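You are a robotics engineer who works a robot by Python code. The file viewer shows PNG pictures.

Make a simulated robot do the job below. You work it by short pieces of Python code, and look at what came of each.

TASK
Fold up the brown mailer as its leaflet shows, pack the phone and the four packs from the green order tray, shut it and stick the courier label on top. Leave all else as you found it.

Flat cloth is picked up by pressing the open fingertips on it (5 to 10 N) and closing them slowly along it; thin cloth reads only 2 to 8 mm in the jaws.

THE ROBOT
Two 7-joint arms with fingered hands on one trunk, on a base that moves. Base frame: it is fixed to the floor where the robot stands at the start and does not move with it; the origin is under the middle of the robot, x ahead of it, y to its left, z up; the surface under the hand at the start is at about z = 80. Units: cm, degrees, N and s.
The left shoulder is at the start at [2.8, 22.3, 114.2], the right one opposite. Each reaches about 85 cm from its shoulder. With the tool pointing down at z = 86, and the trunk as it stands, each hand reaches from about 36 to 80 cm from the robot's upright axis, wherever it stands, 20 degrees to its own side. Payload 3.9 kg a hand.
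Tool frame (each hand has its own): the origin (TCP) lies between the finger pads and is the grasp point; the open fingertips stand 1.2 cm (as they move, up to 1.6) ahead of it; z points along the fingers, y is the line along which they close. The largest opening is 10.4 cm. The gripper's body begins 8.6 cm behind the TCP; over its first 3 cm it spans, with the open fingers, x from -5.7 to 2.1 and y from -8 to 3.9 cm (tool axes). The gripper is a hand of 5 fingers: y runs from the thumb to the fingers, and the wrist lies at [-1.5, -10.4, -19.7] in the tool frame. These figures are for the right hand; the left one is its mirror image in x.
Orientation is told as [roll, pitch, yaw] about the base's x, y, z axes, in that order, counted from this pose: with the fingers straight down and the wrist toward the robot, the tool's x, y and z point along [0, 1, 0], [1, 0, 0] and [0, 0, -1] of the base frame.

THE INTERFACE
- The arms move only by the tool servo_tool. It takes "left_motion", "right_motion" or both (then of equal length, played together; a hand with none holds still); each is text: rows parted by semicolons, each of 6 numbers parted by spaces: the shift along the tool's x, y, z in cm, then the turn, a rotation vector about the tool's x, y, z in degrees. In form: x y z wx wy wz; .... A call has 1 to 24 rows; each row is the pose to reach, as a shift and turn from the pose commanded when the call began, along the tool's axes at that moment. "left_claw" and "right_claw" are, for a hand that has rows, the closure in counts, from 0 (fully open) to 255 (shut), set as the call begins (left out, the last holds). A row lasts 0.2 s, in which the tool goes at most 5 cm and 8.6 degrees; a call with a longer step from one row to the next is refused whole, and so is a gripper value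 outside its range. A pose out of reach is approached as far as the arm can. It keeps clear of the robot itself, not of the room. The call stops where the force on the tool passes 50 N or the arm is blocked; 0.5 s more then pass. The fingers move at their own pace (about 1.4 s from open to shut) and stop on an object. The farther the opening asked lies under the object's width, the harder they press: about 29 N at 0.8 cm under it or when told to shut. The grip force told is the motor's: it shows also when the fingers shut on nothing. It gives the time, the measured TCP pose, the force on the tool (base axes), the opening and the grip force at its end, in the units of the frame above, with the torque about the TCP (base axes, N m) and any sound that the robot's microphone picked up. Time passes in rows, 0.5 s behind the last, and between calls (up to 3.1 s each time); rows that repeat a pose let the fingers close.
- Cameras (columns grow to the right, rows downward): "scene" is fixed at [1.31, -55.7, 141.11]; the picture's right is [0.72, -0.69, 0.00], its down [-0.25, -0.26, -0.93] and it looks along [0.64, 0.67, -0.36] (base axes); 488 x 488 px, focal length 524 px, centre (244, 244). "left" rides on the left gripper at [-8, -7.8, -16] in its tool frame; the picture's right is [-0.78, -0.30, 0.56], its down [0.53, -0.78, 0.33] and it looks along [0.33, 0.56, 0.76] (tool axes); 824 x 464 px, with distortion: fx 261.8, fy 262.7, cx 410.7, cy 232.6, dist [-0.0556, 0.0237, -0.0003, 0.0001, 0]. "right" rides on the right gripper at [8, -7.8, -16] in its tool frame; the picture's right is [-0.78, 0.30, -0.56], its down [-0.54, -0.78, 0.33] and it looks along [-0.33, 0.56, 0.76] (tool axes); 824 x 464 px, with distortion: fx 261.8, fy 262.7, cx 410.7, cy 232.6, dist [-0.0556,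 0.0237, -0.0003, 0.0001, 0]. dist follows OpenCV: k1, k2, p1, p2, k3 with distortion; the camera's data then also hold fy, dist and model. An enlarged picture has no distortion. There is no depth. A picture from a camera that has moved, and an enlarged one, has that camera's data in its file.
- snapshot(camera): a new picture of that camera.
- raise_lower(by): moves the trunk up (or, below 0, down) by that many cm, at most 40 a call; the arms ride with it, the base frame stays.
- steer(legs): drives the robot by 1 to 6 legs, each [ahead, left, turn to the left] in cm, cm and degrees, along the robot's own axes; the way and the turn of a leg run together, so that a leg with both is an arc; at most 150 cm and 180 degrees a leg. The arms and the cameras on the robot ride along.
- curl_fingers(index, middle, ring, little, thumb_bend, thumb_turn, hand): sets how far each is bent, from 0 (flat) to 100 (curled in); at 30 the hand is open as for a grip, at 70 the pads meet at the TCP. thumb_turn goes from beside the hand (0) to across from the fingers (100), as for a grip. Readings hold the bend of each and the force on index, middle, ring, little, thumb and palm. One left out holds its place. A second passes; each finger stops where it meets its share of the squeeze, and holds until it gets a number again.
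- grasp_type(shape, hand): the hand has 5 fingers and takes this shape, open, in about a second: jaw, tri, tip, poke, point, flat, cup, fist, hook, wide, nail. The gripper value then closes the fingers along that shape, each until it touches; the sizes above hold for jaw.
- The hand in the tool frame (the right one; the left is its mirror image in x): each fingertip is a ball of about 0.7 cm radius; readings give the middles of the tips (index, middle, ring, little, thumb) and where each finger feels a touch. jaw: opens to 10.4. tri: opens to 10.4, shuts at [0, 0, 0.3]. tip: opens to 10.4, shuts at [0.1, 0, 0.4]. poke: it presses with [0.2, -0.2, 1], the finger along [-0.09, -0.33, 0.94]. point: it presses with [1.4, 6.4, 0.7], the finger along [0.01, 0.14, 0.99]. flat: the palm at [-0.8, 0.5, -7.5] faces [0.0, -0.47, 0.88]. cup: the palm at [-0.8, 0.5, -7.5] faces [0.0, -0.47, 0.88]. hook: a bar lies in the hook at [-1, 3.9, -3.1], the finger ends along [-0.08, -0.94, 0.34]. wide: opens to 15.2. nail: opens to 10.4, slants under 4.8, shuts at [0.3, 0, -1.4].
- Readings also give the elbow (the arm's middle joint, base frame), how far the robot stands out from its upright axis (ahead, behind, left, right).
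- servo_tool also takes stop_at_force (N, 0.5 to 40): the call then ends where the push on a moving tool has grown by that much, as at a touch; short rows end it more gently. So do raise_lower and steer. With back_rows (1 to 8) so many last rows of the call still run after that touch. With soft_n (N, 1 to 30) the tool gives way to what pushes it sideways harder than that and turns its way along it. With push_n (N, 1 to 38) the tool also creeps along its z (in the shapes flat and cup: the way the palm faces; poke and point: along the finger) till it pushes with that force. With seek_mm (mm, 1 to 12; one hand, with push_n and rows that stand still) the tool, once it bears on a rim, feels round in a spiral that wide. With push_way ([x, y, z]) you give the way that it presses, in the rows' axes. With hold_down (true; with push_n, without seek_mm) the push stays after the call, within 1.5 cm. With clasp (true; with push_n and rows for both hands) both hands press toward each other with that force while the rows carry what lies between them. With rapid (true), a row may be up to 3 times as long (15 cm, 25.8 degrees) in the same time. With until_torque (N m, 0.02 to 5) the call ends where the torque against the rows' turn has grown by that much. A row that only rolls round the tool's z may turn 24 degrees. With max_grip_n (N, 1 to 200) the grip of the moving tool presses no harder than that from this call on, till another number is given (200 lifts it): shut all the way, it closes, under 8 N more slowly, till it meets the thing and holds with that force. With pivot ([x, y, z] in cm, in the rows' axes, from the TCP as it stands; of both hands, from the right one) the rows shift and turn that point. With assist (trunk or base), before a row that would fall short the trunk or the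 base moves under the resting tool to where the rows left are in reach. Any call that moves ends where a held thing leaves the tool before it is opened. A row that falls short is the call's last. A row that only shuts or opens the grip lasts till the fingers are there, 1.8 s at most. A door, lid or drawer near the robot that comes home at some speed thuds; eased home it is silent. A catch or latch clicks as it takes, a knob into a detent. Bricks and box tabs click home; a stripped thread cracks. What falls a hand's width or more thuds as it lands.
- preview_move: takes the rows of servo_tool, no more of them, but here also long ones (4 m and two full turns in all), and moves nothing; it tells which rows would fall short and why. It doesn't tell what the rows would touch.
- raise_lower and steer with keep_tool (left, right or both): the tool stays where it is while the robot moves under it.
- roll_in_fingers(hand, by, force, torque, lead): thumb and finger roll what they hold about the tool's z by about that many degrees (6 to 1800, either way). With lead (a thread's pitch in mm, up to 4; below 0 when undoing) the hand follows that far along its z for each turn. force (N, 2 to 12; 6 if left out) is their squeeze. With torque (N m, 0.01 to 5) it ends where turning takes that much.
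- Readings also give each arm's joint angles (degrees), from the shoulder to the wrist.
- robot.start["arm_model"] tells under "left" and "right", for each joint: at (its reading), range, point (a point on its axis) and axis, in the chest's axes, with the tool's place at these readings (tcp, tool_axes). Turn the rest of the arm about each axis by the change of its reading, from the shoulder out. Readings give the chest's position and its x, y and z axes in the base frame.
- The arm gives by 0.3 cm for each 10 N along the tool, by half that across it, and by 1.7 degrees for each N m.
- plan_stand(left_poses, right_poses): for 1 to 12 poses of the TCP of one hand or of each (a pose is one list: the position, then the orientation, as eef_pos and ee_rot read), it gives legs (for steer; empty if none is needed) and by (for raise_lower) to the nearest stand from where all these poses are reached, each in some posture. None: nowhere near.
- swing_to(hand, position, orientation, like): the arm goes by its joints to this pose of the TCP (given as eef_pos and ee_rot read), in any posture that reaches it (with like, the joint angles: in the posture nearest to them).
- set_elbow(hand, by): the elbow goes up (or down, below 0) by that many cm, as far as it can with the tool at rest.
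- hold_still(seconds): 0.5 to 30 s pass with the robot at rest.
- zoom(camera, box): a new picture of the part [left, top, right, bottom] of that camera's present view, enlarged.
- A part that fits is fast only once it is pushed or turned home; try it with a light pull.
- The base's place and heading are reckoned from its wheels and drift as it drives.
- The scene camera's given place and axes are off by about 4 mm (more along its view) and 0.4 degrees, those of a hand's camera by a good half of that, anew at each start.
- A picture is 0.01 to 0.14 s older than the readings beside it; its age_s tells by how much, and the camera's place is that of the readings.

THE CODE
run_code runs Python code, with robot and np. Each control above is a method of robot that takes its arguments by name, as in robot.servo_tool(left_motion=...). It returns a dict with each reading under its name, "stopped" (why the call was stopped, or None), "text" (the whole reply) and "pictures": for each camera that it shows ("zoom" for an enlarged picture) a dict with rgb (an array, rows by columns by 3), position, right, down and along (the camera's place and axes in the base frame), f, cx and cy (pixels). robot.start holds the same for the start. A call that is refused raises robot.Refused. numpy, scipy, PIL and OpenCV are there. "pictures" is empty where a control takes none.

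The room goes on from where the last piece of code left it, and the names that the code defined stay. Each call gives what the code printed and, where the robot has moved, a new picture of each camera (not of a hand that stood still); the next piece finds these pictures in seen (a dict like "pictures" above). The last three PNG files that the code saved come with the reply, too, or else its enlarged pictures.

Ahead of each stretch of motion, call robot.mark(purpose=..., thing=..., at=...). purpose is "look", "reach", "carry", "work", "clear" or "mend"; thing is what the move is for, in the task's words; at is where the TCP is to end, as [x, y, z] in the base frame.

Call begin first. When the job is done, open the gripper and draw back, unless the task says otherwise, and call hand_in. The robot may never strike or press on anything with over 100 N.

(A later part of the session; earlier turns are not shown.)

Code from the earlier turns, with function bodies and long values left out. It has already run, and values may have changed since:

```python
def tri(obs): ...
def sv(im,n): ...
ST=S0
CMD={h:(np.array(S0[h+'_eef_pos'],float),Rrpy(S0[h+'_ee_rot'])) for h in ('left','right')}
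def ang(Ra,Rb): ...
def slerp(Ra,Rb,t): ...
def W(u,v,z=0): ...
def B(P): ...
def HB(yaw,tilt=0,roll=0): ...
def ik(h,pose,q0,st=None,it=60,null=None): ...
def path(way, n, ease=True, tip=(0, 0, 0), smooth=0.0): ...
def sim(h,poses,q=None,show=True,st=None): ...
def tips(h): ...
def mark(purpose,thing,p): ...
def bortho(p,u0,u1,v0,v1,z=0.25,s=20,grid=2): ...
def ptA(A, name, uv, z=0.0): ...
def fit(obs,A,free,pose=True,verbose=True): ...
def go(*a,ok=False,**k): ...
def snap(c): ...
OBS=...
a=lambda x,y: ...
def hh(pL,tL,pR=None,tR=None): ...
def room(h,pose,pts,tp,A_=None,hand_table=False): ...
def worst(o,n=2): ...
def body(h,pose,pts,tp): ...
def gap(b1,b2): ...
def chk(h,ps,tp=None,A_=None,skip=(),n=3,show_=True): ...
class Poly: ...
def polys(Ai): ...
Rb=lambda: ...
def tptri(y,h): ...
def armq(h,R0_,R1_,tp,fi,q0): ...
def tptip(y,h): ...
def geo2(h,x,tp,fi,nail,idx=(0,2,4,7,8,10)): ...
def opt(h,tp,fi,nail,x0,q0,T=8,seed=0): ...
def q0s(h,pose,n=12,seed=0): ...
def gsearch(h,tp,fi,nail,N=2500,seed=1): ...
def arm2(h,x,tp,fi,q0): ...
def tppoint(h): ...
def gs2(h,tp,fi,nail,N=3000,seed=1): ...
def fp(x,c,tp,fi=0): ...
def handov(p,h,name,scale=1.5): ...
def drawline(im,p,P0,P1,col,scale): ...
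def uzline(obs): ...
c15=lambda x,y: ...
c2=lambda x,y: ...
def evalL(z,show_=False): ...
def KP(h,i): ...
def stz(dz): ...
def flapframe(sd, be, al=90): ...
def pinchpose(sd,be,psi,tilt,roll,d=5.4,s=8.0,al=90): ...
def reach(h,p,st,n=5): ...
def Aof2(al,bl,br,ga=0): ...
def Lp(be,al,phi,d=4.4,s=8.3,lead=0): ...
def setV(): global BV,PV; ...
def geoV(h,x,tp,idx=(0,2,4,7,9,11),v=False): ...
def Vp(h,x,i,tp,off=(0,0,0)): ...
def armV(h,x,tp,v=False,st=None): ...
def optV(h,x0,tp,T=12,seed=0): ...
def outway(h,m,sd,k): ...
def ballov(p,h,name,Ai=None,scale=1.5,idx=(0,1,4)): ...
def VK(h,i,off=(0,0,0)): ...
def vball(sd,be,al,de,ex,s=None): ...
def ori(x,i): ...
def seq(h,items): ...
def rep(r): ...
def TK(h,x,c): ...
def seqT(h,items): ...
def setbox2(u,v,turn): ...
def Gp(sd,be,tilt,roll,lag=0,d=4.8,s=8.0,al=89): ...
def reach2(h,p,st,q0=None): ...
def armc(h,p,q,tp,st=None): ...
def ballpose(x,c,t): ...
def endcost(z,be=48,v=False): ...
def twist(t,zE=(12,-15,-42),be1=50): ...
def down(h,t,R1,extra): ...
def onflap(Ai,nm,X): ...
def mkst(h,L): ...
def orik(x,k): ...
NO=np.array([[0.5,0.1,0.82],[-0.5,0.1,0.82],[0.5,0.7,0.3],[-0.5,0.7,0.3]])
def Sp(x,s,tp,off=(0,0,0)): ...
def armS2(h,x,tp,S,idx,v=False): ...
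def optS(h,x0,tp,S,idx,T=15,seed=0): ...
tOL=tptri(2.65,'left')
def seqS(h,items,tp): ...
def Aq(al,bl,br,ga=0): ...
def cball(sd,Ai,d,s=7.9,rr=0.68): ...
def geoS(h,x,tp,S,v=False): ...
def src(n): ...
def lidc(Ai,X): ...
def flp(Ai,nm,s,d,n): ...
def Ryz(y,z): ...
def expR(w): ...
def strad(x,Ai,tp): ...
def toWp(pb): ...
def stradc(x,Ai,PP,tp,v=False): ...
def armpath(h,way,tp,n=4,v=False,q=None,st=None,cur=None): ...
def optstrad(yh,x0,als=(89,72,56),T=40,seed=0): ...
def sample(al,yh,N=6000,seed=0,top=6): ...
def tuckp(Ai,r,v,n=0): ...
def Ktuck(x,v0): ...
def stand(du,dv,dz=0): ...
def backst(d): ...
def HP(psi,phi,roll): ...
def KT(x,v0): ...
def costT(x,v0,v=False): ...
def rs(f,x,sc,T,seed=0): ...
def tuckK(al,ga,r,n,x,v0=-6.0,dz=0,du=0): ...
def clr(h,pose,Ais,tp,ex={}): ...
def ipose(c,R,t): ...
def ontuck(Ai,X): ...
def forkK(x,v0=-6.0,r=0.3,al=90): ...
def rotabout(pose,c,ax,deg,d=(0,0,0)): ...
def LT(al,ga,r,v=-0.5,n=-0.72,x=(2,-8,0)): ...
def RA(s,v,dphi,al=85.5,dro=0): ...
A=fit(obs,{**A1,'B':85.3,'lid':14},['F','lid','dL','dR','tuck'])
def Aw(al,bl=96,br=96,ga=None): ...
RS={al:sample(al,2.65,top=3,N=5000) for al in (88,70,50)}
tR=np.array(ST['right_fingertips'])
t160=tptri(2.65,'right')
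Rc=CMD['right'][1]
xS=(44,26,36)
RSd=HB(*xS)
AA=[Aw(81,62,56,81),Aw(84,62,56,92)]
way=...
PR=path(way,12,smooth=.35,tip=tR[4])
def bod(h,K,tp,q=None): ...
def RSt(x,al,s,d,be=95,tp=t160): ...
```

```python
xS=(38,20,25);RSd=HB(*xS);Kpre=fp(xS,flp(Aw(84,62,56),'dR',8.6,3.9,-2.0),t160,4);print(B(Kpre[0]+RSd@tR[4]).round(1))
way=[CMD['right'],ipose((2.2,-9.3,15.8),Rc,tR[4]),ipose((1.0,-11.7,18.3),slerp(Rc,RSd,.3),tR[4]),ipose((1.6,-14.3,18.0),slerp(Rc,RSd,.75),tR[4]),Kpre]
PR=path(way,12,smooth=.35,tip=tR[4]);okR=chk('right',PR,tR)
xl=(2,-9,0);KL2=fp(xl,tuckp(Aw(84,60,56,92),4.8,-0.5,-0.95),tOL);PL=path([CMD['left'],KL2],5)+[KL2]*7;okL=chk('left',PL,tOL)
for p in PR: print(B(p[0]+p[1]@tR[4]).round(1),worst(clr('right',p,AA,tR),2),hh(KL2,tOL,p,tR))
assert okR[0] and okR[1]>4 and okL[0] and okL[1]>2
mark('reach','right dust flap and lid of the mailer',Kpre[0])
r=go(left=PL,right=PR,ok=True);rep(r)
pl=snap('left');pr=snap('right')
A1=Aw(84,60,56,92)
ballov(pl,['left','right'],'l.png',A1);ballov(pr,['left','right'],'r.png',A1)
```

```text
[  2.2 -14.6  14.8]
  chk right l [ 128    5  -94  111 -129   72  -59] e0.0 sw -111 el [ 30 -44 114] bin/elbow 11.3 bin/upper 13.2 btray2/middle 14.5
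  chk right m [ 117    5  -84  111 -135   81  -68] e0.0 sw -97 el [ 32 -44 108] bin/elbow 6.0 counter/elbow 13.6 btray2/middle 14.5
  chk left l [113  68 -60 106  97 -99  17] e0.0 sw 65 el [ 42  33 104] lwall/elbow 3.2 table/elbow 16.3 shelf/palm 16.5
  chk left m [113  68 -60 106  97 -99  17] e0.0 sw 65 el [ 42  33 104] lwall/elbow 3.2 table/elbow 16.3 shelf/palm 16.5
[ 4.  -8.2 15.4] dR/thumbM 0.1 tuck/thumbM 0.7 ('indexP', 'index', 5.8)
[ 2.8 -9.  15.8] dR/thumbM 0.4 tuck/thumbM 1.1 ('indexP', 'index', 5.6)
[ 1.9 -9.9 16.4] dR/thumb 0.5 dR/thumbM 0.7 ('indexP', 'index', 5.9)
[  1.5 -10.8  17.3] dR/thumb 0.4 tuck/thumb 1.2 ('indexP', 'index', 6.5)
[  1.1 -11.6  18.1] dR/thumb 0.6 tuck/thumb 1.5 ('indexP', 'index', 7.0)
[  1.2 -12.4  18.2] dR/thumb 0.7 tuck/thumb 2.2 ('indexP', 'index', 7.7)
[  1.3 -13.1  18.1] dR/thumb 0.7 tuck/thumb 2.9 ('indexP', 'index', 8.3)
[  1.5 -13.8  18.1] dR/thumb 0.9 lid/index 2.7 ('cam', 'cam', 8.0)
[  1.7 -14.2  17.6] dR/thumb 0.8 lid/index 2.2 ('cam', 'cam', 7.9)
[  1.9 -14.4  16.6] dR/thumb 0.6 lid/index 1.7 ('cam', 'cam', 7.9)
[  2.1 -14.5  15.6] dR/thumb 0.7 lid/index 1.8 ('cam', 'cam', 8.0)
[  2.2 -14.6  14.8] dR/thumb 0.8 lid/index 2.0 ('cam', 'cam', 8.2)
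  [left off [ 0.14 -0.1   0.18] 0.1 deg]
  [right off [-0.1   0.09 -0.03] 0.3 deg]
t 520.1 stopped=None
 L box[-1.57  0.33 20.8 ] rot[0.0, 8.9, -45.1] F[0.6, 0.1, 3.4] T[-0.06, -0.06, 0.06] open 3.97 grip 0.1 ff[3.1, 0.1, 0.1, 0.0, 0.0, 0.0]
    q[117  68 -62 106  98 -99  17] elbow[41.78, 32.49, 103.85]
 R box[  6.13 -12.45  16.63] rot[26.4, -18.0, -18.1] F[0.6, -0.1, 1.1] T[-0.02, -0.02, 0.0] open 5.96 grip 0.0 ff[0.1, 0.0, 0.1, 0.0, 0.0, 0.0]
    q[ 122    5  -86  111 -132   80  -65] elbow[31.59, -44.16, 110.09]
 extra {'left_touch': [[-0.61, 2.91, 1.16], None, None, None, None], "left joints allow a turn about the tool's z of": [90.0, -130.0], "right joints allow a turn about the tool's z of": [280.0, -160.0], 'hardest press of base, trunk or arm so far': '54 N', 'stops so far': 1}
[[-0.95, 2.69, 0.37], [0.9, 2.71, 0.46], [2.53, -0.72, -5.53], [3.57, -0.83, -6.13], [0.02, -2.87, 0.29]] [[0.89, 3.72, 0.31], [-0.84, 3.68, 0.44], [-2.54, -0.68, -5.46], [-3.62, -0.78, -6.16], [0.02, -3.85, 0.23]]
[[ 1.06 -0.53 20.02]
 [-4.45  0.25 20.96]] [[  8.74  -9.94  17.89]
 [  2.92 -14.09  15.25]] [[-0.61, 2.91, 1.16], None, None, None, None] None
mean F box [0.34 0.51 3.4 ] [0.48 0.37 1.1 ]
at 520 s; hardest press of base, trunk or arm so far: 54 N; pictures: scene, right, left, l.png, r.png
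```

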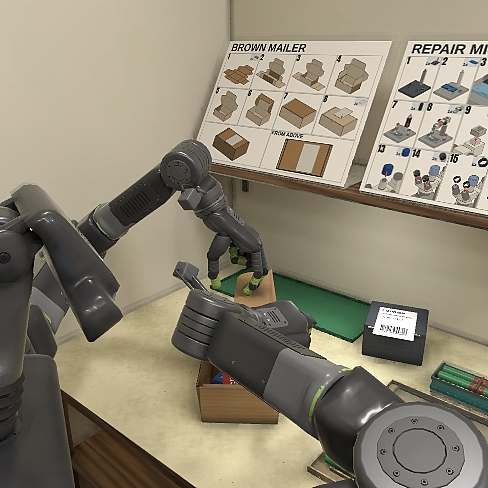

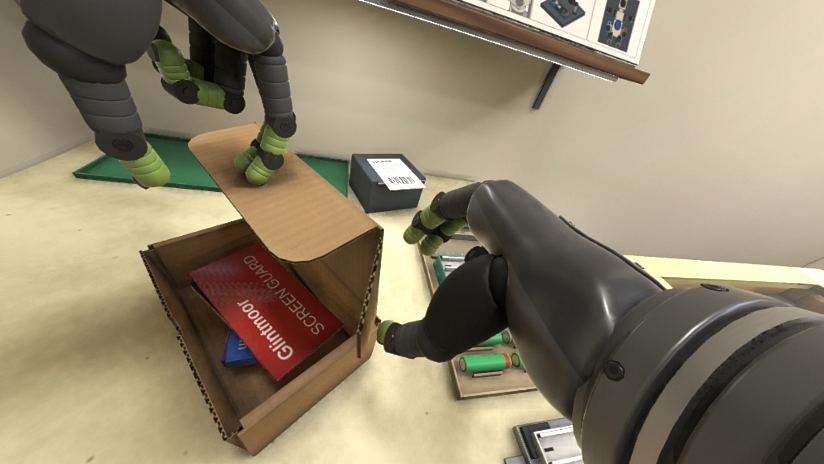

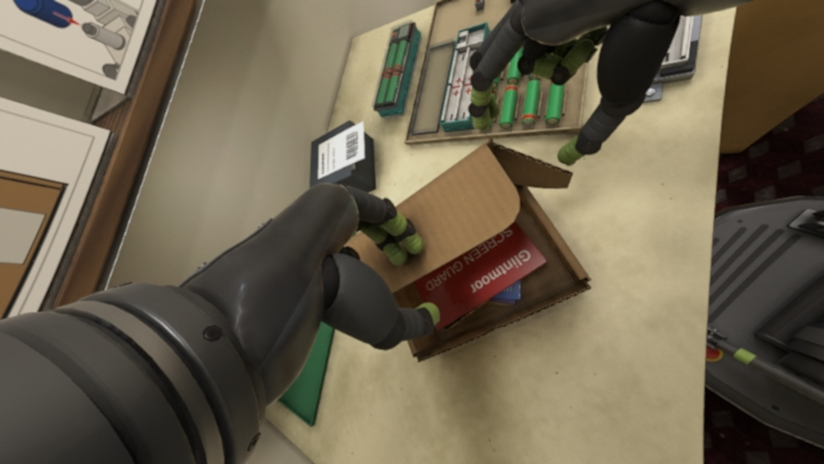

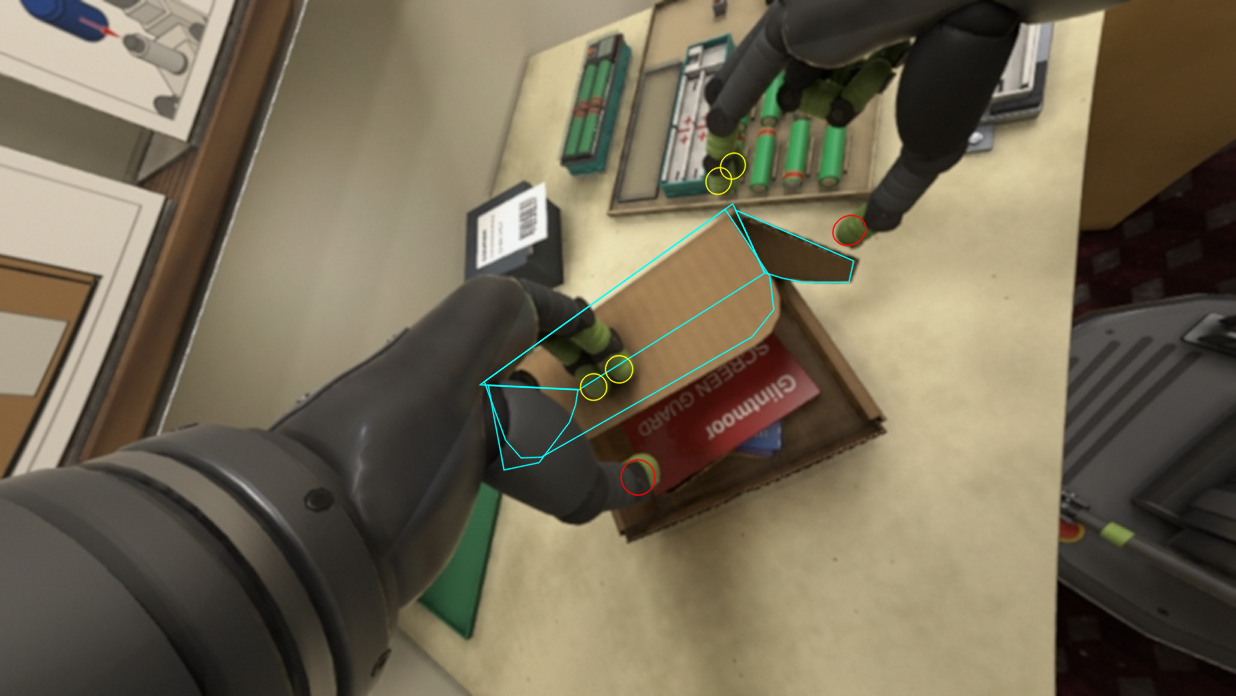

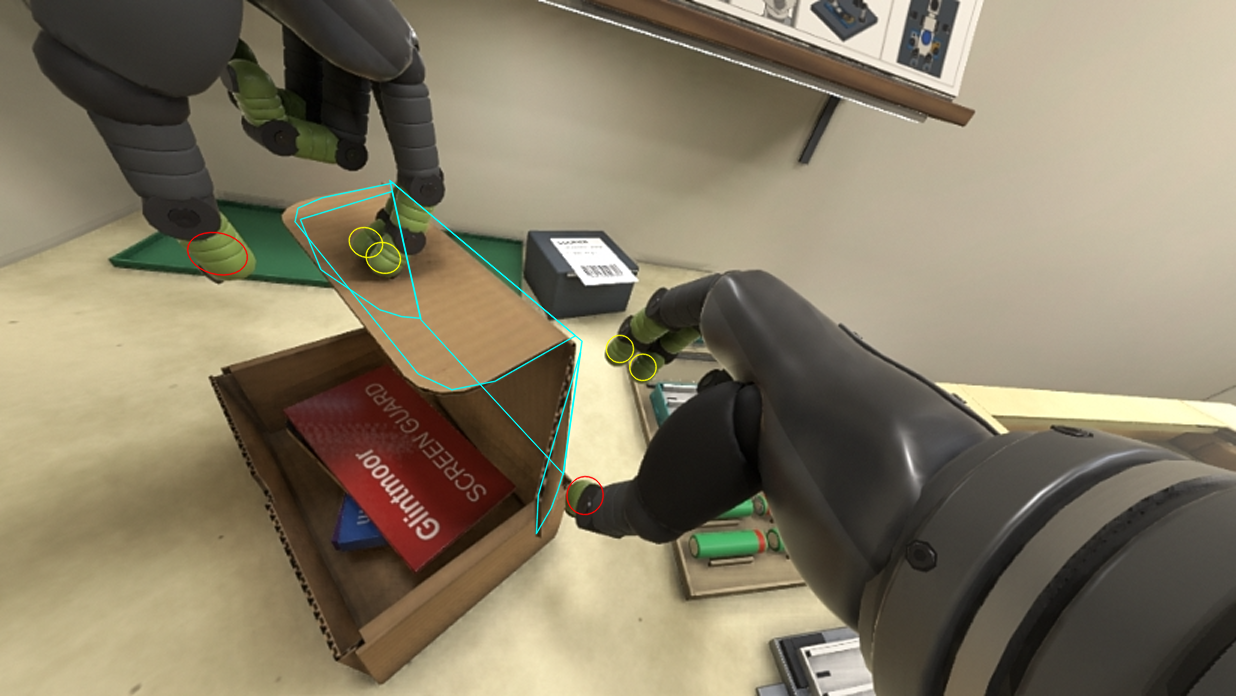

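```python
obs=[(pl,'F',(-13.45,10.5),a(627,541)),(pl,'F',(-13.45,-10.5),a(886,432)),(pl,'SL',(-6.55,17.95),a(620,532)),(pl,'SR',(-6.55,-17.95),a(886,419)),(pl,'dR',(18.95,-15.85),a(851,282)),(pl,'dR',(23,-15.85),a(859,259)),(pl,'lid',(25.9,-9.72),a(735,210)),
(pr,'F',(-13.45,10.5),a(210,379)),(pr,'F',(-13.45,-10.5),a(336,659)),(pr,'dR',(18.95,-15.85),a(539,535)),(pr,'lid',(25.9,-9.72),a(577,342)),(pr,'tuck',(32.3,-7.1),a(408,378)),(pr,'tuck',(32.3,7.1),a(287,232))]
A=fit(obs,A1,['F','lid','dR','tuck']);print(180-A['B']-A['lid'],ontuck(A,B(tips('left'))[:2]))
KR1=RSt(xS,85.5,8.7,3.45,84);print(lidc(Aw(85.5),B(KR1[0]+t160[:2]@KR1[1].T))[0].round(2))
Rmid=fp(xS,flp(Aw(84,60,68),'dR',8.7,3.6,-0.95),t160,4)
PR=seqS('right',[(Rmid,3),(KR1,3),(KR1,9)],t160[4:])
stg=[(84,92,4.75,-0.9,5),(85,104,5.0,-1.2,3),(85.5,120,5.3,-1.5,3),(85.5,136,5.4,-1.5,4)]
PL=seqS('left',[(fp((2,-8,0),tuckp(Aw(al,60,84,ga),rr,v,-1.0),tOL),n) for al,ga,rr,v,n in stg],tOL)
okR=chk('right',PR,t160);okL=chk('left',PL,tOL)
oL=sim('left',PL,show=False);oR=sim('right',PR,show=False)
for i in (2,5,8,11,14): print(i,gap(body('left',PL[i],oL[i][2],tOL),body('right',PR[i],oR[i][2],t160)),worst(clr('right',PR[i],[Aw(85.5,60,84,g_) for g_ in (92,112,135)],t160),4))
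print(worst(clr('left',PL[-1],[Aw(85.5,60,84,136)],tOL),4))
sv(bortho(pr,-8,8,-12,12,4.9,30),'o.png')
```

```text
box at [ 6.88 -9.99] turn -52.1 {'F': np.float64(82.9), 'lid': np.float64(14.2), 'dR': np.float64(54.6), 'tuck': np.float64(90.7)} res [0.17 0.04 0.29 0.18 0.17 0.2  0.15 0.23 0.17 0.14 0.19 0.3  0.26]
80.53669917002986 [[ 4.1  -0.46 -1.31]
 [ 4.17  1.39 -1.22]]
[[10.3  -7.79  0.75]
 [ 9.46 -9.05  1.68]]
  chk right l [ 121    1  -87  106 -132   78  -66] e0.0 sw -102 el [ 32 -42 110] bin/elbow 7.5 btray2/middle 14.8 btray/middle 15.1
  chk right m [ 121    1  -87  106 -132   78  -66] e0.0 sw -102 el [ 32 -42 110] bin/elbow 7.5 btray2/middle 14.8 btray/middle 15.1
  chk left l [112  70 -64 111  95 -92  19] e0.0 sw 70 el [ 41  33 102] lwall/elbow 2.9 table/elbow 15.2 table/upper 16.1
  chk left m [112  70 -64 111  95 -92  19] e0.0 sw 70 el [ 41  33 102] lwall/elbow 2.9 table/elbow 15.2 table/upper 16.1
2 ('cam', 'cam', 6.6) lid/index -0.1 dR/index 0.3 tuck/indexM 0.7 SR/thumb 7.3
5 ('cam', 'cam', 5.3) lid/index -0.2 dR/thumb -0.1 tuck/indexM 0.5 SR/thumb 7.3
8 ('cam', 'cam', 4.4) lid/index -0.2 dR/thumb -0.1 tuck/indexM 0.5 SR/thumb 7.3
11 ('cam', 'cam', 3.5) lid/index -0.2 dR/thumb -0.1 tuck/indexM 0.5 SR/thumb 7.3
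14 ('cam', 'cam', 3.1) lid/index -0.2 dR/thumb -0.1 tuck/indexM 0.5 SR/thumb 7.3
tuck/middleM -0.5 lid/middleP 0.4 dL/littleP 6.7 dR/indexM 7.5
at 520 s; hardest press of base, trunk or arm so far: 54 N; pictures: scene, o.png
```

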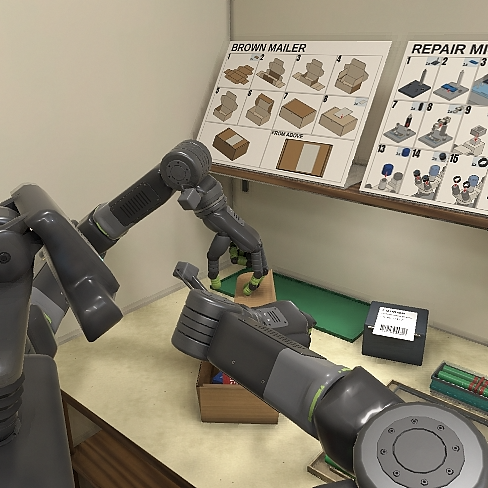

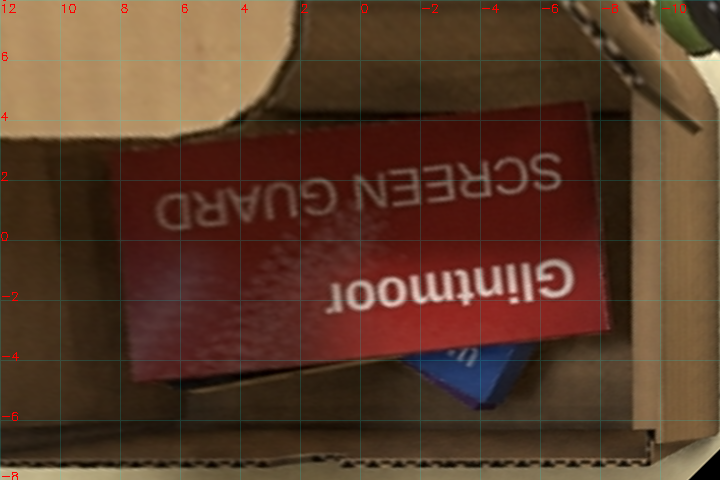

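```python
KR1=RSt(xS,85,8.7,3.4,84);Rmid=fp(xS,flp(Aw(82.5,60,68),'dR',8.7,3.4,-0.95),t160,4)
print(lidc(Aw(85),B(KR1[0]+t160[:2]@KR1[1].T))[0].round(2),lidc(Aw(81),B(Rmid[0]+t160[:2]@Rmid[1].T))[0].round(2))
PR=seqS('right',[(Rmid,3),(KR1,3),(KR1,6)],t160[4:])
stg=[(82.5,93,4.4,-0.9,5),(84.3,106,4.85,-1.2,3),(85,121,5.2,-1.5,4)]
PL=seqS('left',[(fp((2,-8,0),tuckp(Aw(al,60,84,ga),rr,v,-1.05),tOL),n) for al,ga,rr,v,n in stg],tOL)
okR=chk('right',PR,t160);okL=chk('left',PL,tOL);assert okR[0] and okR[1]>4 and okL[0] and okL[1]>2
mark('work','tuck flap and right dust flap of the mailer',PL[-1][0])
r=go(left=PL,right=PR,right_claw=160,ok=True);rep(r)
pl0,pr0=pl,pr
pl=snap('left');pr=snap('right')
A1=Aw(85,60,84,121)
ballov(pl,['left','right'],'l.png',A1);ballov(pr,['left','right'],'r.png',A1)
```

```text
[[10.27 -7.79  0.81]
 [ 9.42 -9.05  1.74]] [[10.05 -8.69  1.63]
 [ 9.13 -9.95  2.49]]
  chk right l [ 121    1  -87  106 -132   78  -66] e0.0 sw -102 el [ 32 -42 110] bin/elbow 7.5 btray2/middle 14.8 btray/middle 15.1
  chk right m [ 121    1  -87  106 -132   78  -66] e0.0 sw -102 el [ 32 -42 110] bin/elbow 7.5 btray2/middle 14.8 btray/middle 15.1
  chk left l [114  70 -64 111  97 -94  19] e0.0 sw 69 el [ 41  33 103] lwall/elbow 2.9 table/elbow 15.5 table/upper 16.1
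  chk left m [114  70 -64 111  97 -94  19] e0.0 sw 69 el [ 41  33 103] lwall/elbow 2.9 table/elbow 15.5 table/upper 16.1
  [left off [ 0.14 -0.15  0.21] 0.4 deg]
  [right off [-0.16  0.07  0.11] 0.4 deg]
t 522.9 stopped=None
 L box[-1.26 -0.72 18.33] rot[0.0, 7.6, -45.0] F[-1.1, 1.6, 4.1] T[-0.09, -0.16, 0.01] open 3.98 grip 0.1 ff[0.2, 3.7, 0.0, 0.1, 0.0, 0.0]
    q[113  70 -63 111  97 -95  19] elbow[41.42, 33.25, 102.92]
 R box[ 5.07 -9.92 16.82] rot[26.3, -18.2, -18.0] F[-0.8, -1.2, 0.5] T[0.01, 0.02, 0.05] open 3.87 grip 0.1 ff[0.3, 0.1, 0.0, 0.1, 1.3, 0.0]
    q[ 122    1  -87  106 -132   79  -65] elbow[32.09, -41.86, 110.07]
 extra {'left_touch': [None, [0.78, 4.55, -0.1], None, None, None], 'right_touch': [[1.27, 2.14, 0.33], None, None, None, [0.52, -2.51, 0.67]], "left joints allow a turn about the tool's z of": [120.0, -150.0], "right joints allow a turn about the tool's z of": [90.0, -150.0], 'hardest press of base, trunk or arm so far': '54 N', 'stops so far': 1}
[[-1.01, 2.9, 0.38], [0.87, 2.58, 0.41], [2.53, -0.72, -5.53], [3.57, -0.83, -6.13], [0.02, -2.87, 0.29]] [[0.92, 2.74, 0.41], [-0.8, 2.6, 0.39], [-2.54, -0.68, -5.46], [-3.64, -0.72, -6.13], [-0.06, -2.7, 0.28]]
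[[ 1.59 -1.63 17.57]
 [-4.15 -0.79 18.42]] [[  6.85  -7.78  17.71]
 [  2.87 -11.05  15.71]] [None, [0.78, 4.55, -0.1], None, None, None] [[1.27, 2.14, 0.33], None, None, None, [0.52, -2.51, 0.67]]
mean F box [-1.92  0.29  4.1 ] [ 0.33 -1.4   0.5 ]
at 523 s; hardest press of base, trunk or arm so far: 54 N; pictures: scene, right, left, l.png, r.png
```

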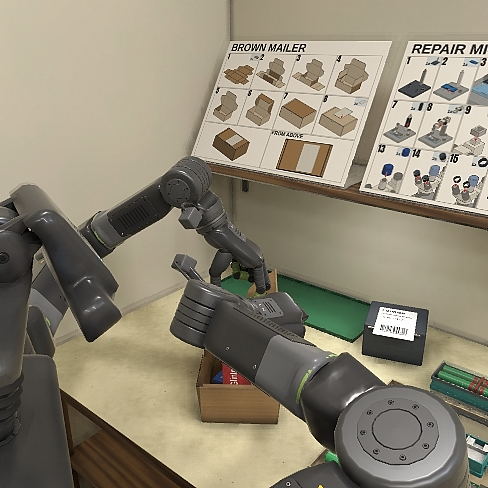

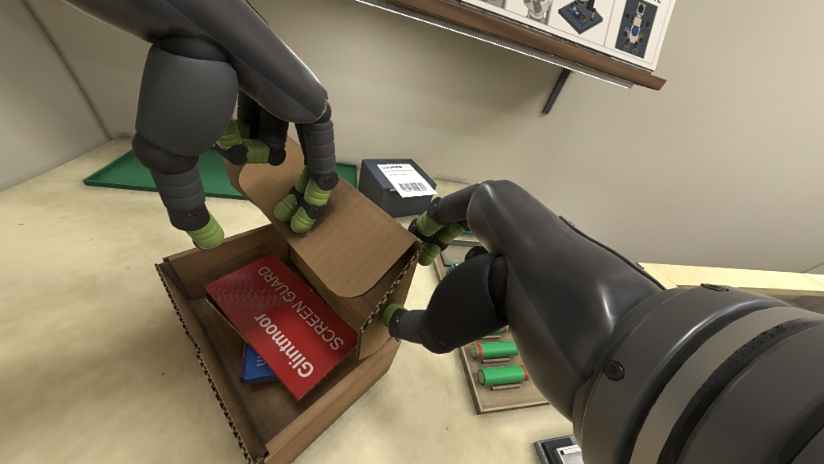

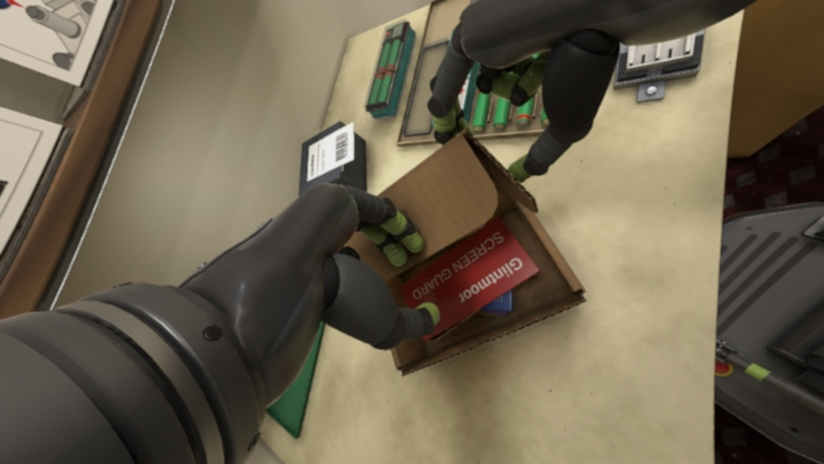

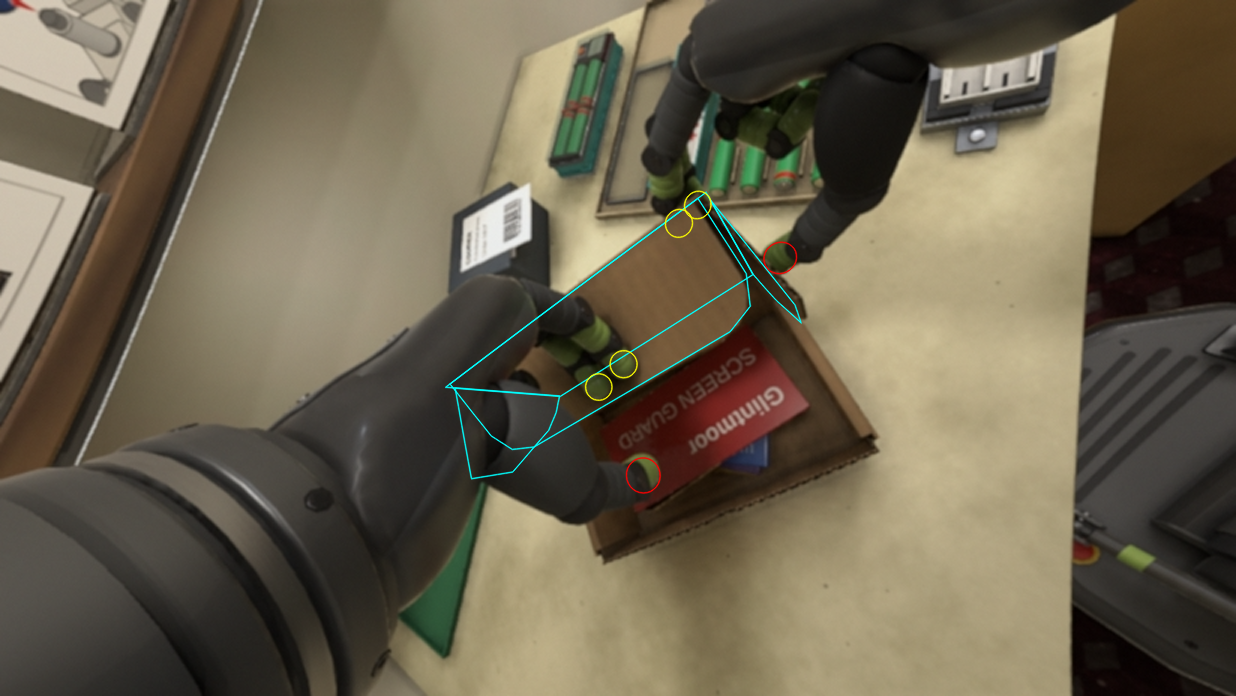

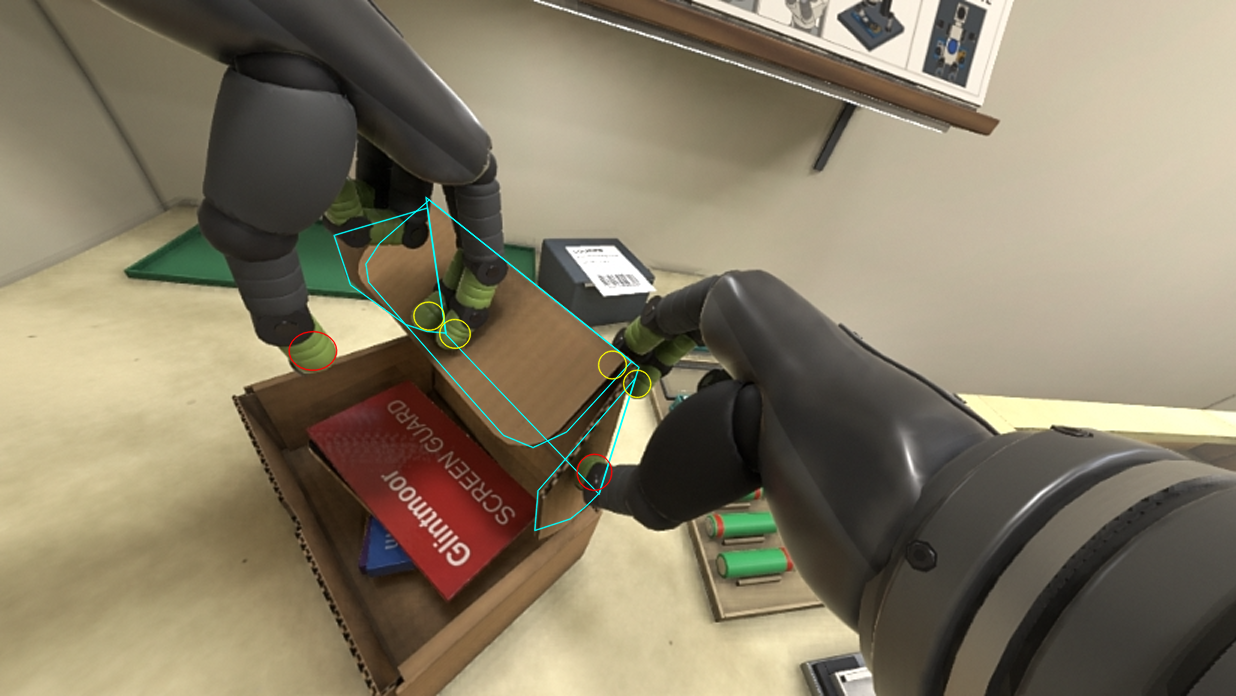

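```python
obs=[(pl,'F',(-13.45,10.5),a(604,561)),(pl,'F',(-13.45,-10.5),a(878,451)),(pl,'SL',(-6.55,17.95),a(597,552)),(pl,'SR',(-6.55,-17.95),a(878,437)),(pl,'dR',(23,-15.85),a(800,298)),(pl,'lid',(25.9,-9.72),a(703,198)),
(pr,'F',(-13.45,10.5),a(234,398)),(pr,'dR',(18.95,-15.85),a(537,539)),(pr,'lid',(25.9,-9.72),a(631,362)),(pr,'tuck',(32.3,-7.1),a(499,437)),(pr,'tuck',(32.3,7.1),a(368,289))]
A=fit(obs,A1,['F','lid','dR','tuck']);print(180-A['B']-A['lid'],onflap(A,'dR',B(tips('right'))[4:]),lidc(A,B(tips('right'))[:2])[0].round(2))
X,e=tri([(pl,*a(768,468)),(pr,*a(366,568)),(pl0,*a(781,448)),(pr0,*a(337,542))]);print('blue corner',B(X).round(2),e)
GA=80
def Rpose(x,al,si,be=96,ni=0.8,tp=t160):
    Ai=Aw(al,96,be);Rl=Rb().T@HB(*x);dv=Rl@(tp[4]-tp[0]);ci=ptA(Ai,'lid',(13.55+si,-7.5),-ni)
    nn=onflap(Ai,'dR',[ci+dv])[0];nv=(flp(Ai,'dR',5,3,1)-flp(Ai,'dR',5,3,0))[1];ci=ci+[0,(-0.76-nn[2])/nv,0]
    return (W(*ci)-HB(*x)@tp[0],HB(*x)),onflap(Ai,'dR',[ci+dv])[0],ci
ALS=(84,75,66,57,48);SI=(10.4,9.95,9.6,9.5,9.5);PPs=[[polys(Aw(al,96,96,g_)) for g_ in (72,90)] for al in ALS]
EXR={'lid':{'index':1.2,'indexM':0.6,'middle':0.8,'middleM':0.4},'tuck':{'index':0.6,'indexM':0.6},'dR':{'thumb':1.2,'thumbM':0.3,'index':0.5}}
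def costR(x,v=False,arm=True):
    c=0;Ks=[]
    for i,al in enumerate(ALS):
        K,th,ci=Rpose(x[i],al,SI[i]);Ks.append(K);mn=clr('right',K,PPs[i],t160,EXR);n=lidc(Aw(al),ci)[1];nl=(NO[:2]@(K[1].T@Rb()@-n)).max()
        c+=3*sum(max(0,0.7-d)**2 for d in mn.values())+3*max(0,ci[1]*-1-8)**2+2*(th[1]-(3.3,3.4,3.4,3.2,3.0)[i])**2+4*max(0,th[0]-(9.0,8.6,8.4,8.6,9)[i])**2+30*max(0,nl-.55)**2
        if v: print(al,x[i].round(),'thumb',th,'idx v %.1f nail %.2f'%(ci[1],nl),worst(mn,3))
    c+=2e-3*sum(ang(a_[1],b_[1])**2 for a_,b_ in zip([CMD['right']]+Ks,Ks))
    if arm: c+=armpath('right',Ks[::2],t160,v=v)
    return c
xR,c=rs(costR,[[38,20,25],[44,24,21],[50,28,18],[56,32,16],[62,35,14]],0.7,55);print(c);costR(xR,True)
```

```text
box at [ 7.1  -9.99] turn -52.0 {'F': np.float64(82.4), 'lid': np.float64(11.5), 'dR': np.float64(79.0), 'tuck': np.float64(123.7)} res [0.27 0.1  0.25 0.17 0.27 0.08 0.22 0.22 0.22 0.13 0.2 ]
83.16738446254459 [[ 8.89  3.52 -0.85]] [[10.4  -7.97  0.91]
 [ 9.56 -9.28  1.65]]
blue corner [-5.59 -3.8   4.29] [0.13, 0.08, 0.14, 0.07]
0.5318420846949362
84 [40. 22. 31.] thumb [ 8.78  3.31 -0.76] idx v -7.1 nail 0.25 dR/thumb 0.9 lid/index 1.0 tuck/indexM 1.3
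75 [42. 26. 25.] thumb [ 8.62  3.32 -0.76] idx v -6.9 nail 0.28 dR/thumb 0.9 lid/index 1.0 tuck/indexM 1.6
66 [49. 31. 25.] thumb [ 8.4   3.27 -0.76] idx v -6.8 nail 0.36 dR/thumb 0.9 lid/index 1.0 tuck/indexP 1.9
57 [55. 34. 21.] thumb [ 8.48  3.07 -0.76] idx v -6.6 nail 0.44 dR/thumb 0.9 lid/index 1.0 tuck/indexM 2.2
48 [60. 33. 22.] thumb [ 8.97  2.96 -0.76] idx v -6.4 nail 0.52 dR/thumb 0.9 lid/index 1.0 tuck/thumb 2.2
      q [ 118    3  -87  107 -138   74  -62] e0.0 m25 chest 6.0 bin/elbow 6.6 el [ 16. -51.  28.]
      q [ 119    0  -92  112 -148   75  -60] e0.0 m15 chest 3.9 bin/elbow 7.4 el [ 15. -50.  28.]
      q [ 118    1  -95  114 -153   68  -64] e0.0 m11 chest 4.3 bin/elbow 6.7 el [ 15. -50.  28.]
at 523 s; hardest press of base, trunk or arm so far: 54 N; pictures: none, as the robot has not moved
```

```python
LSD=((8.2,3.1),(7.7,3.4),(7.3,3.6),(7.2,3.5),(7.3,3.2))
def Lpose(x,al,s,d,be=96,n=-0.68): return fp(x,flp(Aw(al,be,96),'dL',s,d,n),tOL)
EXL={'dL':{'index':1.1,'indexM':0.6,'middle':0.9,'middleM':0.4,'thumb':0.3},'lid':{'index':.3,'indexM':.3,'indexP':.3}}
def costL(x,v=False):
    c=0;Ks=[]
    for i,al in enumerate(ALS):
        K=Lpose(x[i],al,*LSD[i]);Ks.append(K);mn=clr('left',K,PPs[i],tOL,EXL);n=flp(Aw(al),'dL',5,3,1)-flp(Aw(al),'dL',5,3,0);nl=(NO@(K[1].T@Rb()@n)).max()
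        c+=3*sum(max(0,0.9-d)**2 for d in mn.values())+60*max(0,nl-.5)**2
        if v: print(al,x[i].round(),'nail %.2f'%nl,worst(mn,4))
    c+=2e-3*sum(ang(a_[1],b_[1])**2 for a_,b_ in zip(Ks,Ks[1:]))+3e-4*ang(CMD['left'][1],Ks[0][1])**2
    return c+armpath('left',Ks[::2],tOL,v=v)
xL,c=rs(costL,[[8,-24,-8],[8,-25,-8],[8,-27,-9],[8,-29,-9],[8,-31,-10]],0.7,50);print(c);costL(xL,True)
```

```text
8.218672906512065
84 [ 25. -16.  -5.] nail 0.57 dL/indexP 0.6 lid/indexP 1.0 tuck/indexP 1.0 SL/middle 6.6
75 [ 20. -20.  -8.] nail 0.61 dL/indexP 0.6 tuck/thumbM 0.8 lid/indexP 0.9 SL/middle 5.3
66 [ 17. -21. -11.] nail 0.64 dL/indexP 0.6 tuck/thumbM 0.8 lid/indexP 0.9 SL/middle 3.9
57 [ 14. -15. -13.] nail 0.64 dL/indexP 0.5 tuck/thumbM 0.7 lid/indexM 0.8 tuck/thumb 0.8
48 [ 10. -23. -16.] nail 0.67 lid/indexM 0.6 dL/indexM 0.6 tuck/thumbM 0.8 tuck/thumb 0.8
      q [112  66 -68  87  89 -98  21] e0.0 m16 lwall/elbow 4.7 shelf/palm 9.7 el [-31.   8.  23.]
      q [ 108   68  -68   82   97 -100    9] e0.0 m15 lwall/elbow 3.9 shelf/wrist 8.2 el [-32.   8.  22.]
      q [ 105   68  -68   78  102 -100    0] e0.0 m15 lwall/elbow 3.8 shelf/wrist 6.2 el [-32.   8.  21.]
at 523 s; hardest press of base, trunk or arm so far: 54 N; pictures: none, as the robot has not moved
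```

```python
def costL(x,v=False):
    c=0;Ks=[]
    for i,al in enumerate(ALS):
        K=Lpose(x[i],al,*LSD[i]);Ks.append(K);mn=clr('left',K,PPs[i],tOL,EXL);n=flp(Aw(al),'dL',5,3,1)-flp(Aw(al),'dL',5,3,0);nl=(NO[:2]@(K[1].T@Rb()@n)).max()
        c+=3*sum(max(0,1.0-d)**2 for d in mn.values())+20*max(0,nl-.56)**2
        if v: print(al,x[i].round(),'nail %.2f'%nl,worst(mn,4))
    c+=2e-3*sum(ang(a_[1],b_[1])**2 for a_,b_ in zip(Ks,Ks[1:]))+2e-4*ang(CMD['left'][1],Ks[0][1])**2
    return c+armpath('left',Ks[::2],tOL,v=v)
xL,c=rs(costL,[[12,-24,-12],[12,-25,-13],[12,-26,-14],[12,-27,-15],[12,-28,-16]],0.7,45);print(c);costL(xL,True)
Rc=CMD['left'][1];R1=HB(*xL[0]);KLp=Lpose(xL[0],84,8.2,3.3,be=58,n=-1.5)
way=[CMD['left'],ipose((0.9,0.5,22.3),slerp(Rc,R1,.15),tOL[0]),ipose((3.0,9.5,23.0),slerp(Rc,R1,.6),tOL[0]),ipose((3.9,13.4,20.0),slerp(Rc,R1,.9),tOL[0]),KLp]
PL=path(way,13,smooth=.5,tip=tOL[0]);print(chk('left',PL,tOL))
for p in PL: print(B(p[0]+p[1]@tOL[0]).round(1),worst(clr('left',p,[Aw(85,b_,84,g_) for b_,g_ in ((54,70),(62,85))],tOL),3),hh(p,tOL))
```

```text
3.299252960242483
84 [ 16. -14. -14.] nail 0.68 dL/indexM 0.8 lid/indexP 1.2 tuck/indexP 1.3 SL/middle 6.4
75 [ 16. -18. -15.] nail 0.70 dL/indexM 0.8 lid/indexP 1.1 tuck/indexP 1.7 SL/middle 5.1
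66 [ 16. -21. -15.] nail 0.69 dL/indexP 0.7 lid/indexM 1.0 tuck/thumb 1.2 tuck/thumbM 1.2
57 [ 15. -22. -18.] nail 0.71 dL/indexM 0.8 tuck/thumb 0.9 lid/indexM 1.0 tuck/thumbM 1.1
48 [ 12. -24. -21.] nail 0.73 dL/indexM 0.8 lid/indexM 0.8 tuck/thumb 0.9 tuck/thumbM 1.0
      q [109  67 -66  81  99 -95  10] e0.0 m20 lwall/elbow 4.1 shelf/wrist 8.3 el [-32.   8.  22.]
      q [108  68 -67  79 101 -99   7] e0.0 m15 lwall/elbow 3.9 shelf/wrist 7.1 el [-32.   8.  21.]
      q [ 104   68  -67   74  106 -100    0] e0.0 m14 lwall/elbow 4.0 shelf/wrist 4.9 el [-32.   8.  21.]
  chk left l [114  65 -72  72  99 -94   4] e0.0 sw 69 el [ 44  31 103] lwall/elbow 3.2 shelf/palm 4.4 shelf/wrist 5.5
  chk left m [110  64 -65  72  96 -96   5] e0.0 sw 66 el [ 44  31 102] lwall/elbow 3.2 shelf/palm 4.4 shelf/wrist 5.5
(np.True_, np.float64(3.151800503867764))
[ 1.  -1.2 18.4] tuck/middleM -1.0 lid/middleM 2.1 dL/littleP 7.9 ('cam', 'cam', 4.7)
[ 0.9 -0.6 19.8] tuck/index -0.8 tuck/middle -0.8 lid/middleM 2.7 ('cam', 'cam', 6.1)
[ 1.   0.3 21.2] tuck/middle -0.8 lid/middleM 3.4 dL/middleM 7.9 ('cam', 'cam', 7.9)
[ 1.2  1.8 22.2] tuck/middle 0.1 lid/middleM 3.8 dL/middleM 7.1 ('cam', 'cam', 10.0)
[ 1.7  3.8 22.6] tuck/middle 0.6 lid/middleM 3.8 dL/middleM 5.7 ('index', 'index', 12.2)
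[ 2.2  6.  22.7] tuck/middle 0.8 lid/middleM 3.7 dL/middleM 4.6 ('index', 'index', 14.1)
[ 2.7  8.3 22.7] tuck/middle 1.0 lid/middle 3.4 dL/middle 3.9 ('index', 'index', 16.0)
[ 3.2 10.3 22.2] tuck/index 1.1 lid/index 2.8 dL/index 3.3 ('index', 'index', 17.7)
[ 3.6 12.  21. ] tuck/index 1.8 dL/index 2.3 lid/index 2.6 ('index', 'index', 19.0)
[ 3.9 12.8 19.4] dL/index 1.3 tuck/index 2.6 lid/index 2.8 ('index', 'index', 19.6)
[ 4.  13.1 17.8] dL/index 0.6 lid/index 2.9 tuck/index 3.2 ('index', 'index', 19.8)
[ 4.1 12.9 16.4] dL/index 0.3 lid/index 2.8 tuck/thumb 3.5 ('index', 'index', 19.6)
[ 4.2 12.7 15.2] dL/index 0.2 lid/index 2.7 tuck/thumbM 3.6 ('index', 'index', 19.6)
at 523 s; hardest press of base, trunk or arm so far: 54 N; pictures: scene
```

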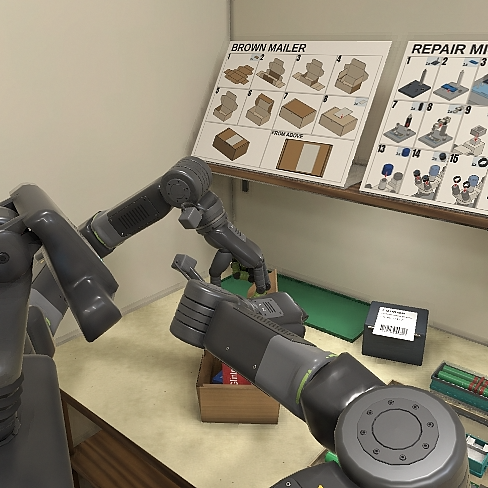

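```python
xL=np.array([(16,-20,-10),(15,-22,-11),(15,-24,-13),(14,-25,-16),(12,-26,-19)],float);costL(xL,True)
R1=HB(*xL[0]);KLp=Lpose(xL[0],87,8.2,3.3,be=58,n=-1.45)
way=[CMD['left'],ipose((0.9,0.5,22.6),slerp(Rc,R1,.15),tOL[0]),ipose((3.2,9.5,23.3),slerp(Rc,R1,.6),tOL[0]),ipose((4.5,13.3,20.0),slerp(Rc,R1,.9),tOL[0]),KLp]
PL=path(way,13,smooth=.5,tip=tOL[0]);okL=chk('left',PL,tOL)
KRe=Rpose((39,21,28),87,10.45,be=76,ni=0.85)[0];PR=path([CMD['right'],KRe],4)+[KRe]*9;okR=chk('right',PR,t160)
print((B(KRe[0])-B(CMD['right'][0])).round(2));assert okL[0] and okL[1]>2.3 and okR[0]
mark('reach','left dust flap of the mailer',KLp[0])
r=go(left=PL,right=PR,ok=True);rep(r)
pl=snap('left');pr=snap('right')
A1=Aw(87,58,76,80)
ballov(pl,['left','right'],'l.png',A1);ballov(pr,['left','right'],'r.png',A1)
```

```text
84 [ 16. -20. -10.] nail 0.65 dL/indexP 0.6 lid/indexP 0.9 tuck/indexP 1.1 SL/middle 6.5
75 [ 15. -22. -11.] nail 0.65 dL/indexP 0.5 lid/indexP 0.8 tuck/thumbM 1.3 SL/middle 5.2
66 [ 15. -24. -13.] nail 0.67 dL/indexP 0.6 lid/indexM 0.9 tuck/thumb 1.0 tuck/thumbM 1.1
57 [ 14. -25. -16.] nail 0.69 dL/indexM 0.7 lid/indexM 0.8 tuck/thumb 0.9 tuck/thumbM 1.0
48 [ 12. -26. -19.] nail 0.71 dL/indexM 0.7 lid/indexM 0.7 tuck/thumb 0.8 tuck/thumbM 0.9
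      q [ 112   63  -67   77   95 -102    9] e0.0 m13 lwall/elbow 6.3 shelf/wrist 7.2 el [-29.   8.  23.]
      q [ 109   66  -68   77   99 -103    6] e0.0 m12 lwall/elbow 4.9 shelf/wrist 6.6 el [-31.   8.  22.]
      q [ 105   66  -68   73  104 -103    0] e0.0 m12 shelf/wrist 4.6 lwall/elbow 4.8 el [-31.   8.  21.]
  chk left l [122  60 -83  67 100 -97   3] e0.0 sw 75 el [ 45  29 106] lwall/elbow 3.2 shelf/palm 3.8 shelf/wrist 4.2
  chk left m [ 113   58  -67   67   92 -102    3] e0.0 sw 66 el [ 46  28 103] lwall/elbow 3.2 shelf/palm 3.8 shelf/wrist 4.2
  chk right l [ 120    3  -87  107 -135   76  -64] e0.0 sw -100 el [ 32 -43 109] bin/elbow 7.1 counter/elbow 14.6 btray2/middle 14.9
  chk right m [ 120    3  -87  107 -135   76  -64] e0.0 sw -100 el [ 32 -43 109] bin/elbow 7.1 counter/elbow 14.6 btray2/middle 14.9
[ 0.55 -0.18  0.11]
  [left off [ 0.16 -0.17 -0.14] 0.7 deg]
  [right off [-0.13  0.11  0.05] 0.3 deg]
t 525.9 stopped=None
 L box[ 2.24 13.09 16.31] rot[-10.4, 19.7, -34.9] F[-0.3, 0.4, -0.3] T[0.0, 0.02, -0.02] open 3.87 grip 0.1 ff[0.0, 0.0, 0.0, 0.0, 0.0, 0.1]
    q[ 111   58  -65   68   91 -103    3] elbow[45.7, 28.0, 103.58]
 R box[  5.45 -10.23  16.87] rot[29.5, -18.7, -18.0] F[0.1, -1.3, 0.4] T[-0.02, 0.01, 0.03] open 3.83 grip 0.1 ff[0.2, 0.0, 0.1, 0.0, 1.2, 0.1]
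    q[ 120    3  -87  108 -135   76  -64] elbow[32.03, -43.22, 109.29]
 extra {'right_touch': [[1.2, 2.14, 0.41], None, None, None, [0.47, -2.7, 0.84]], "left joints allow a turn about the tool's z of": [50.0, -110.0], "right joints allow a turn about the tool's z of": [300.0, -160.0], 'hardest press of base, trunk or arm so far': '54 N', 'stops so far': 1}
[[-0.83, 2.66, 0.47], [0.87, 2.58, 0.41], [2.53, -0.72, -5.53], [3.57, -0.83, -6.13], [0.02, -2.87, 0.29]] [[0.96, 2.56, 0.42], [-0.8, 2.6, 0.39], [-2.54, -0.68, -5.46], [-3.64, -0.72, -6.13], [-0.06, -2.7, 0.28]]
[[ 4.78 12.7  15.12]
 [-0.49 12.49 17.01]] [[  7.05  -8.16  17.79]
 [  3.24 -11.34  15.75]] None [[1.2, 2.14, 0.41], None, None, None, [0.47, -2.7, 0.84]]
mean F box [-0.5   0.06 -0.3 ] [ 1.02 -0.82  0.4 ]
at 526 s; hardest press of base, trunk or arm so far: 54 N; pictures: scene, right, left, l.png, r.png
```

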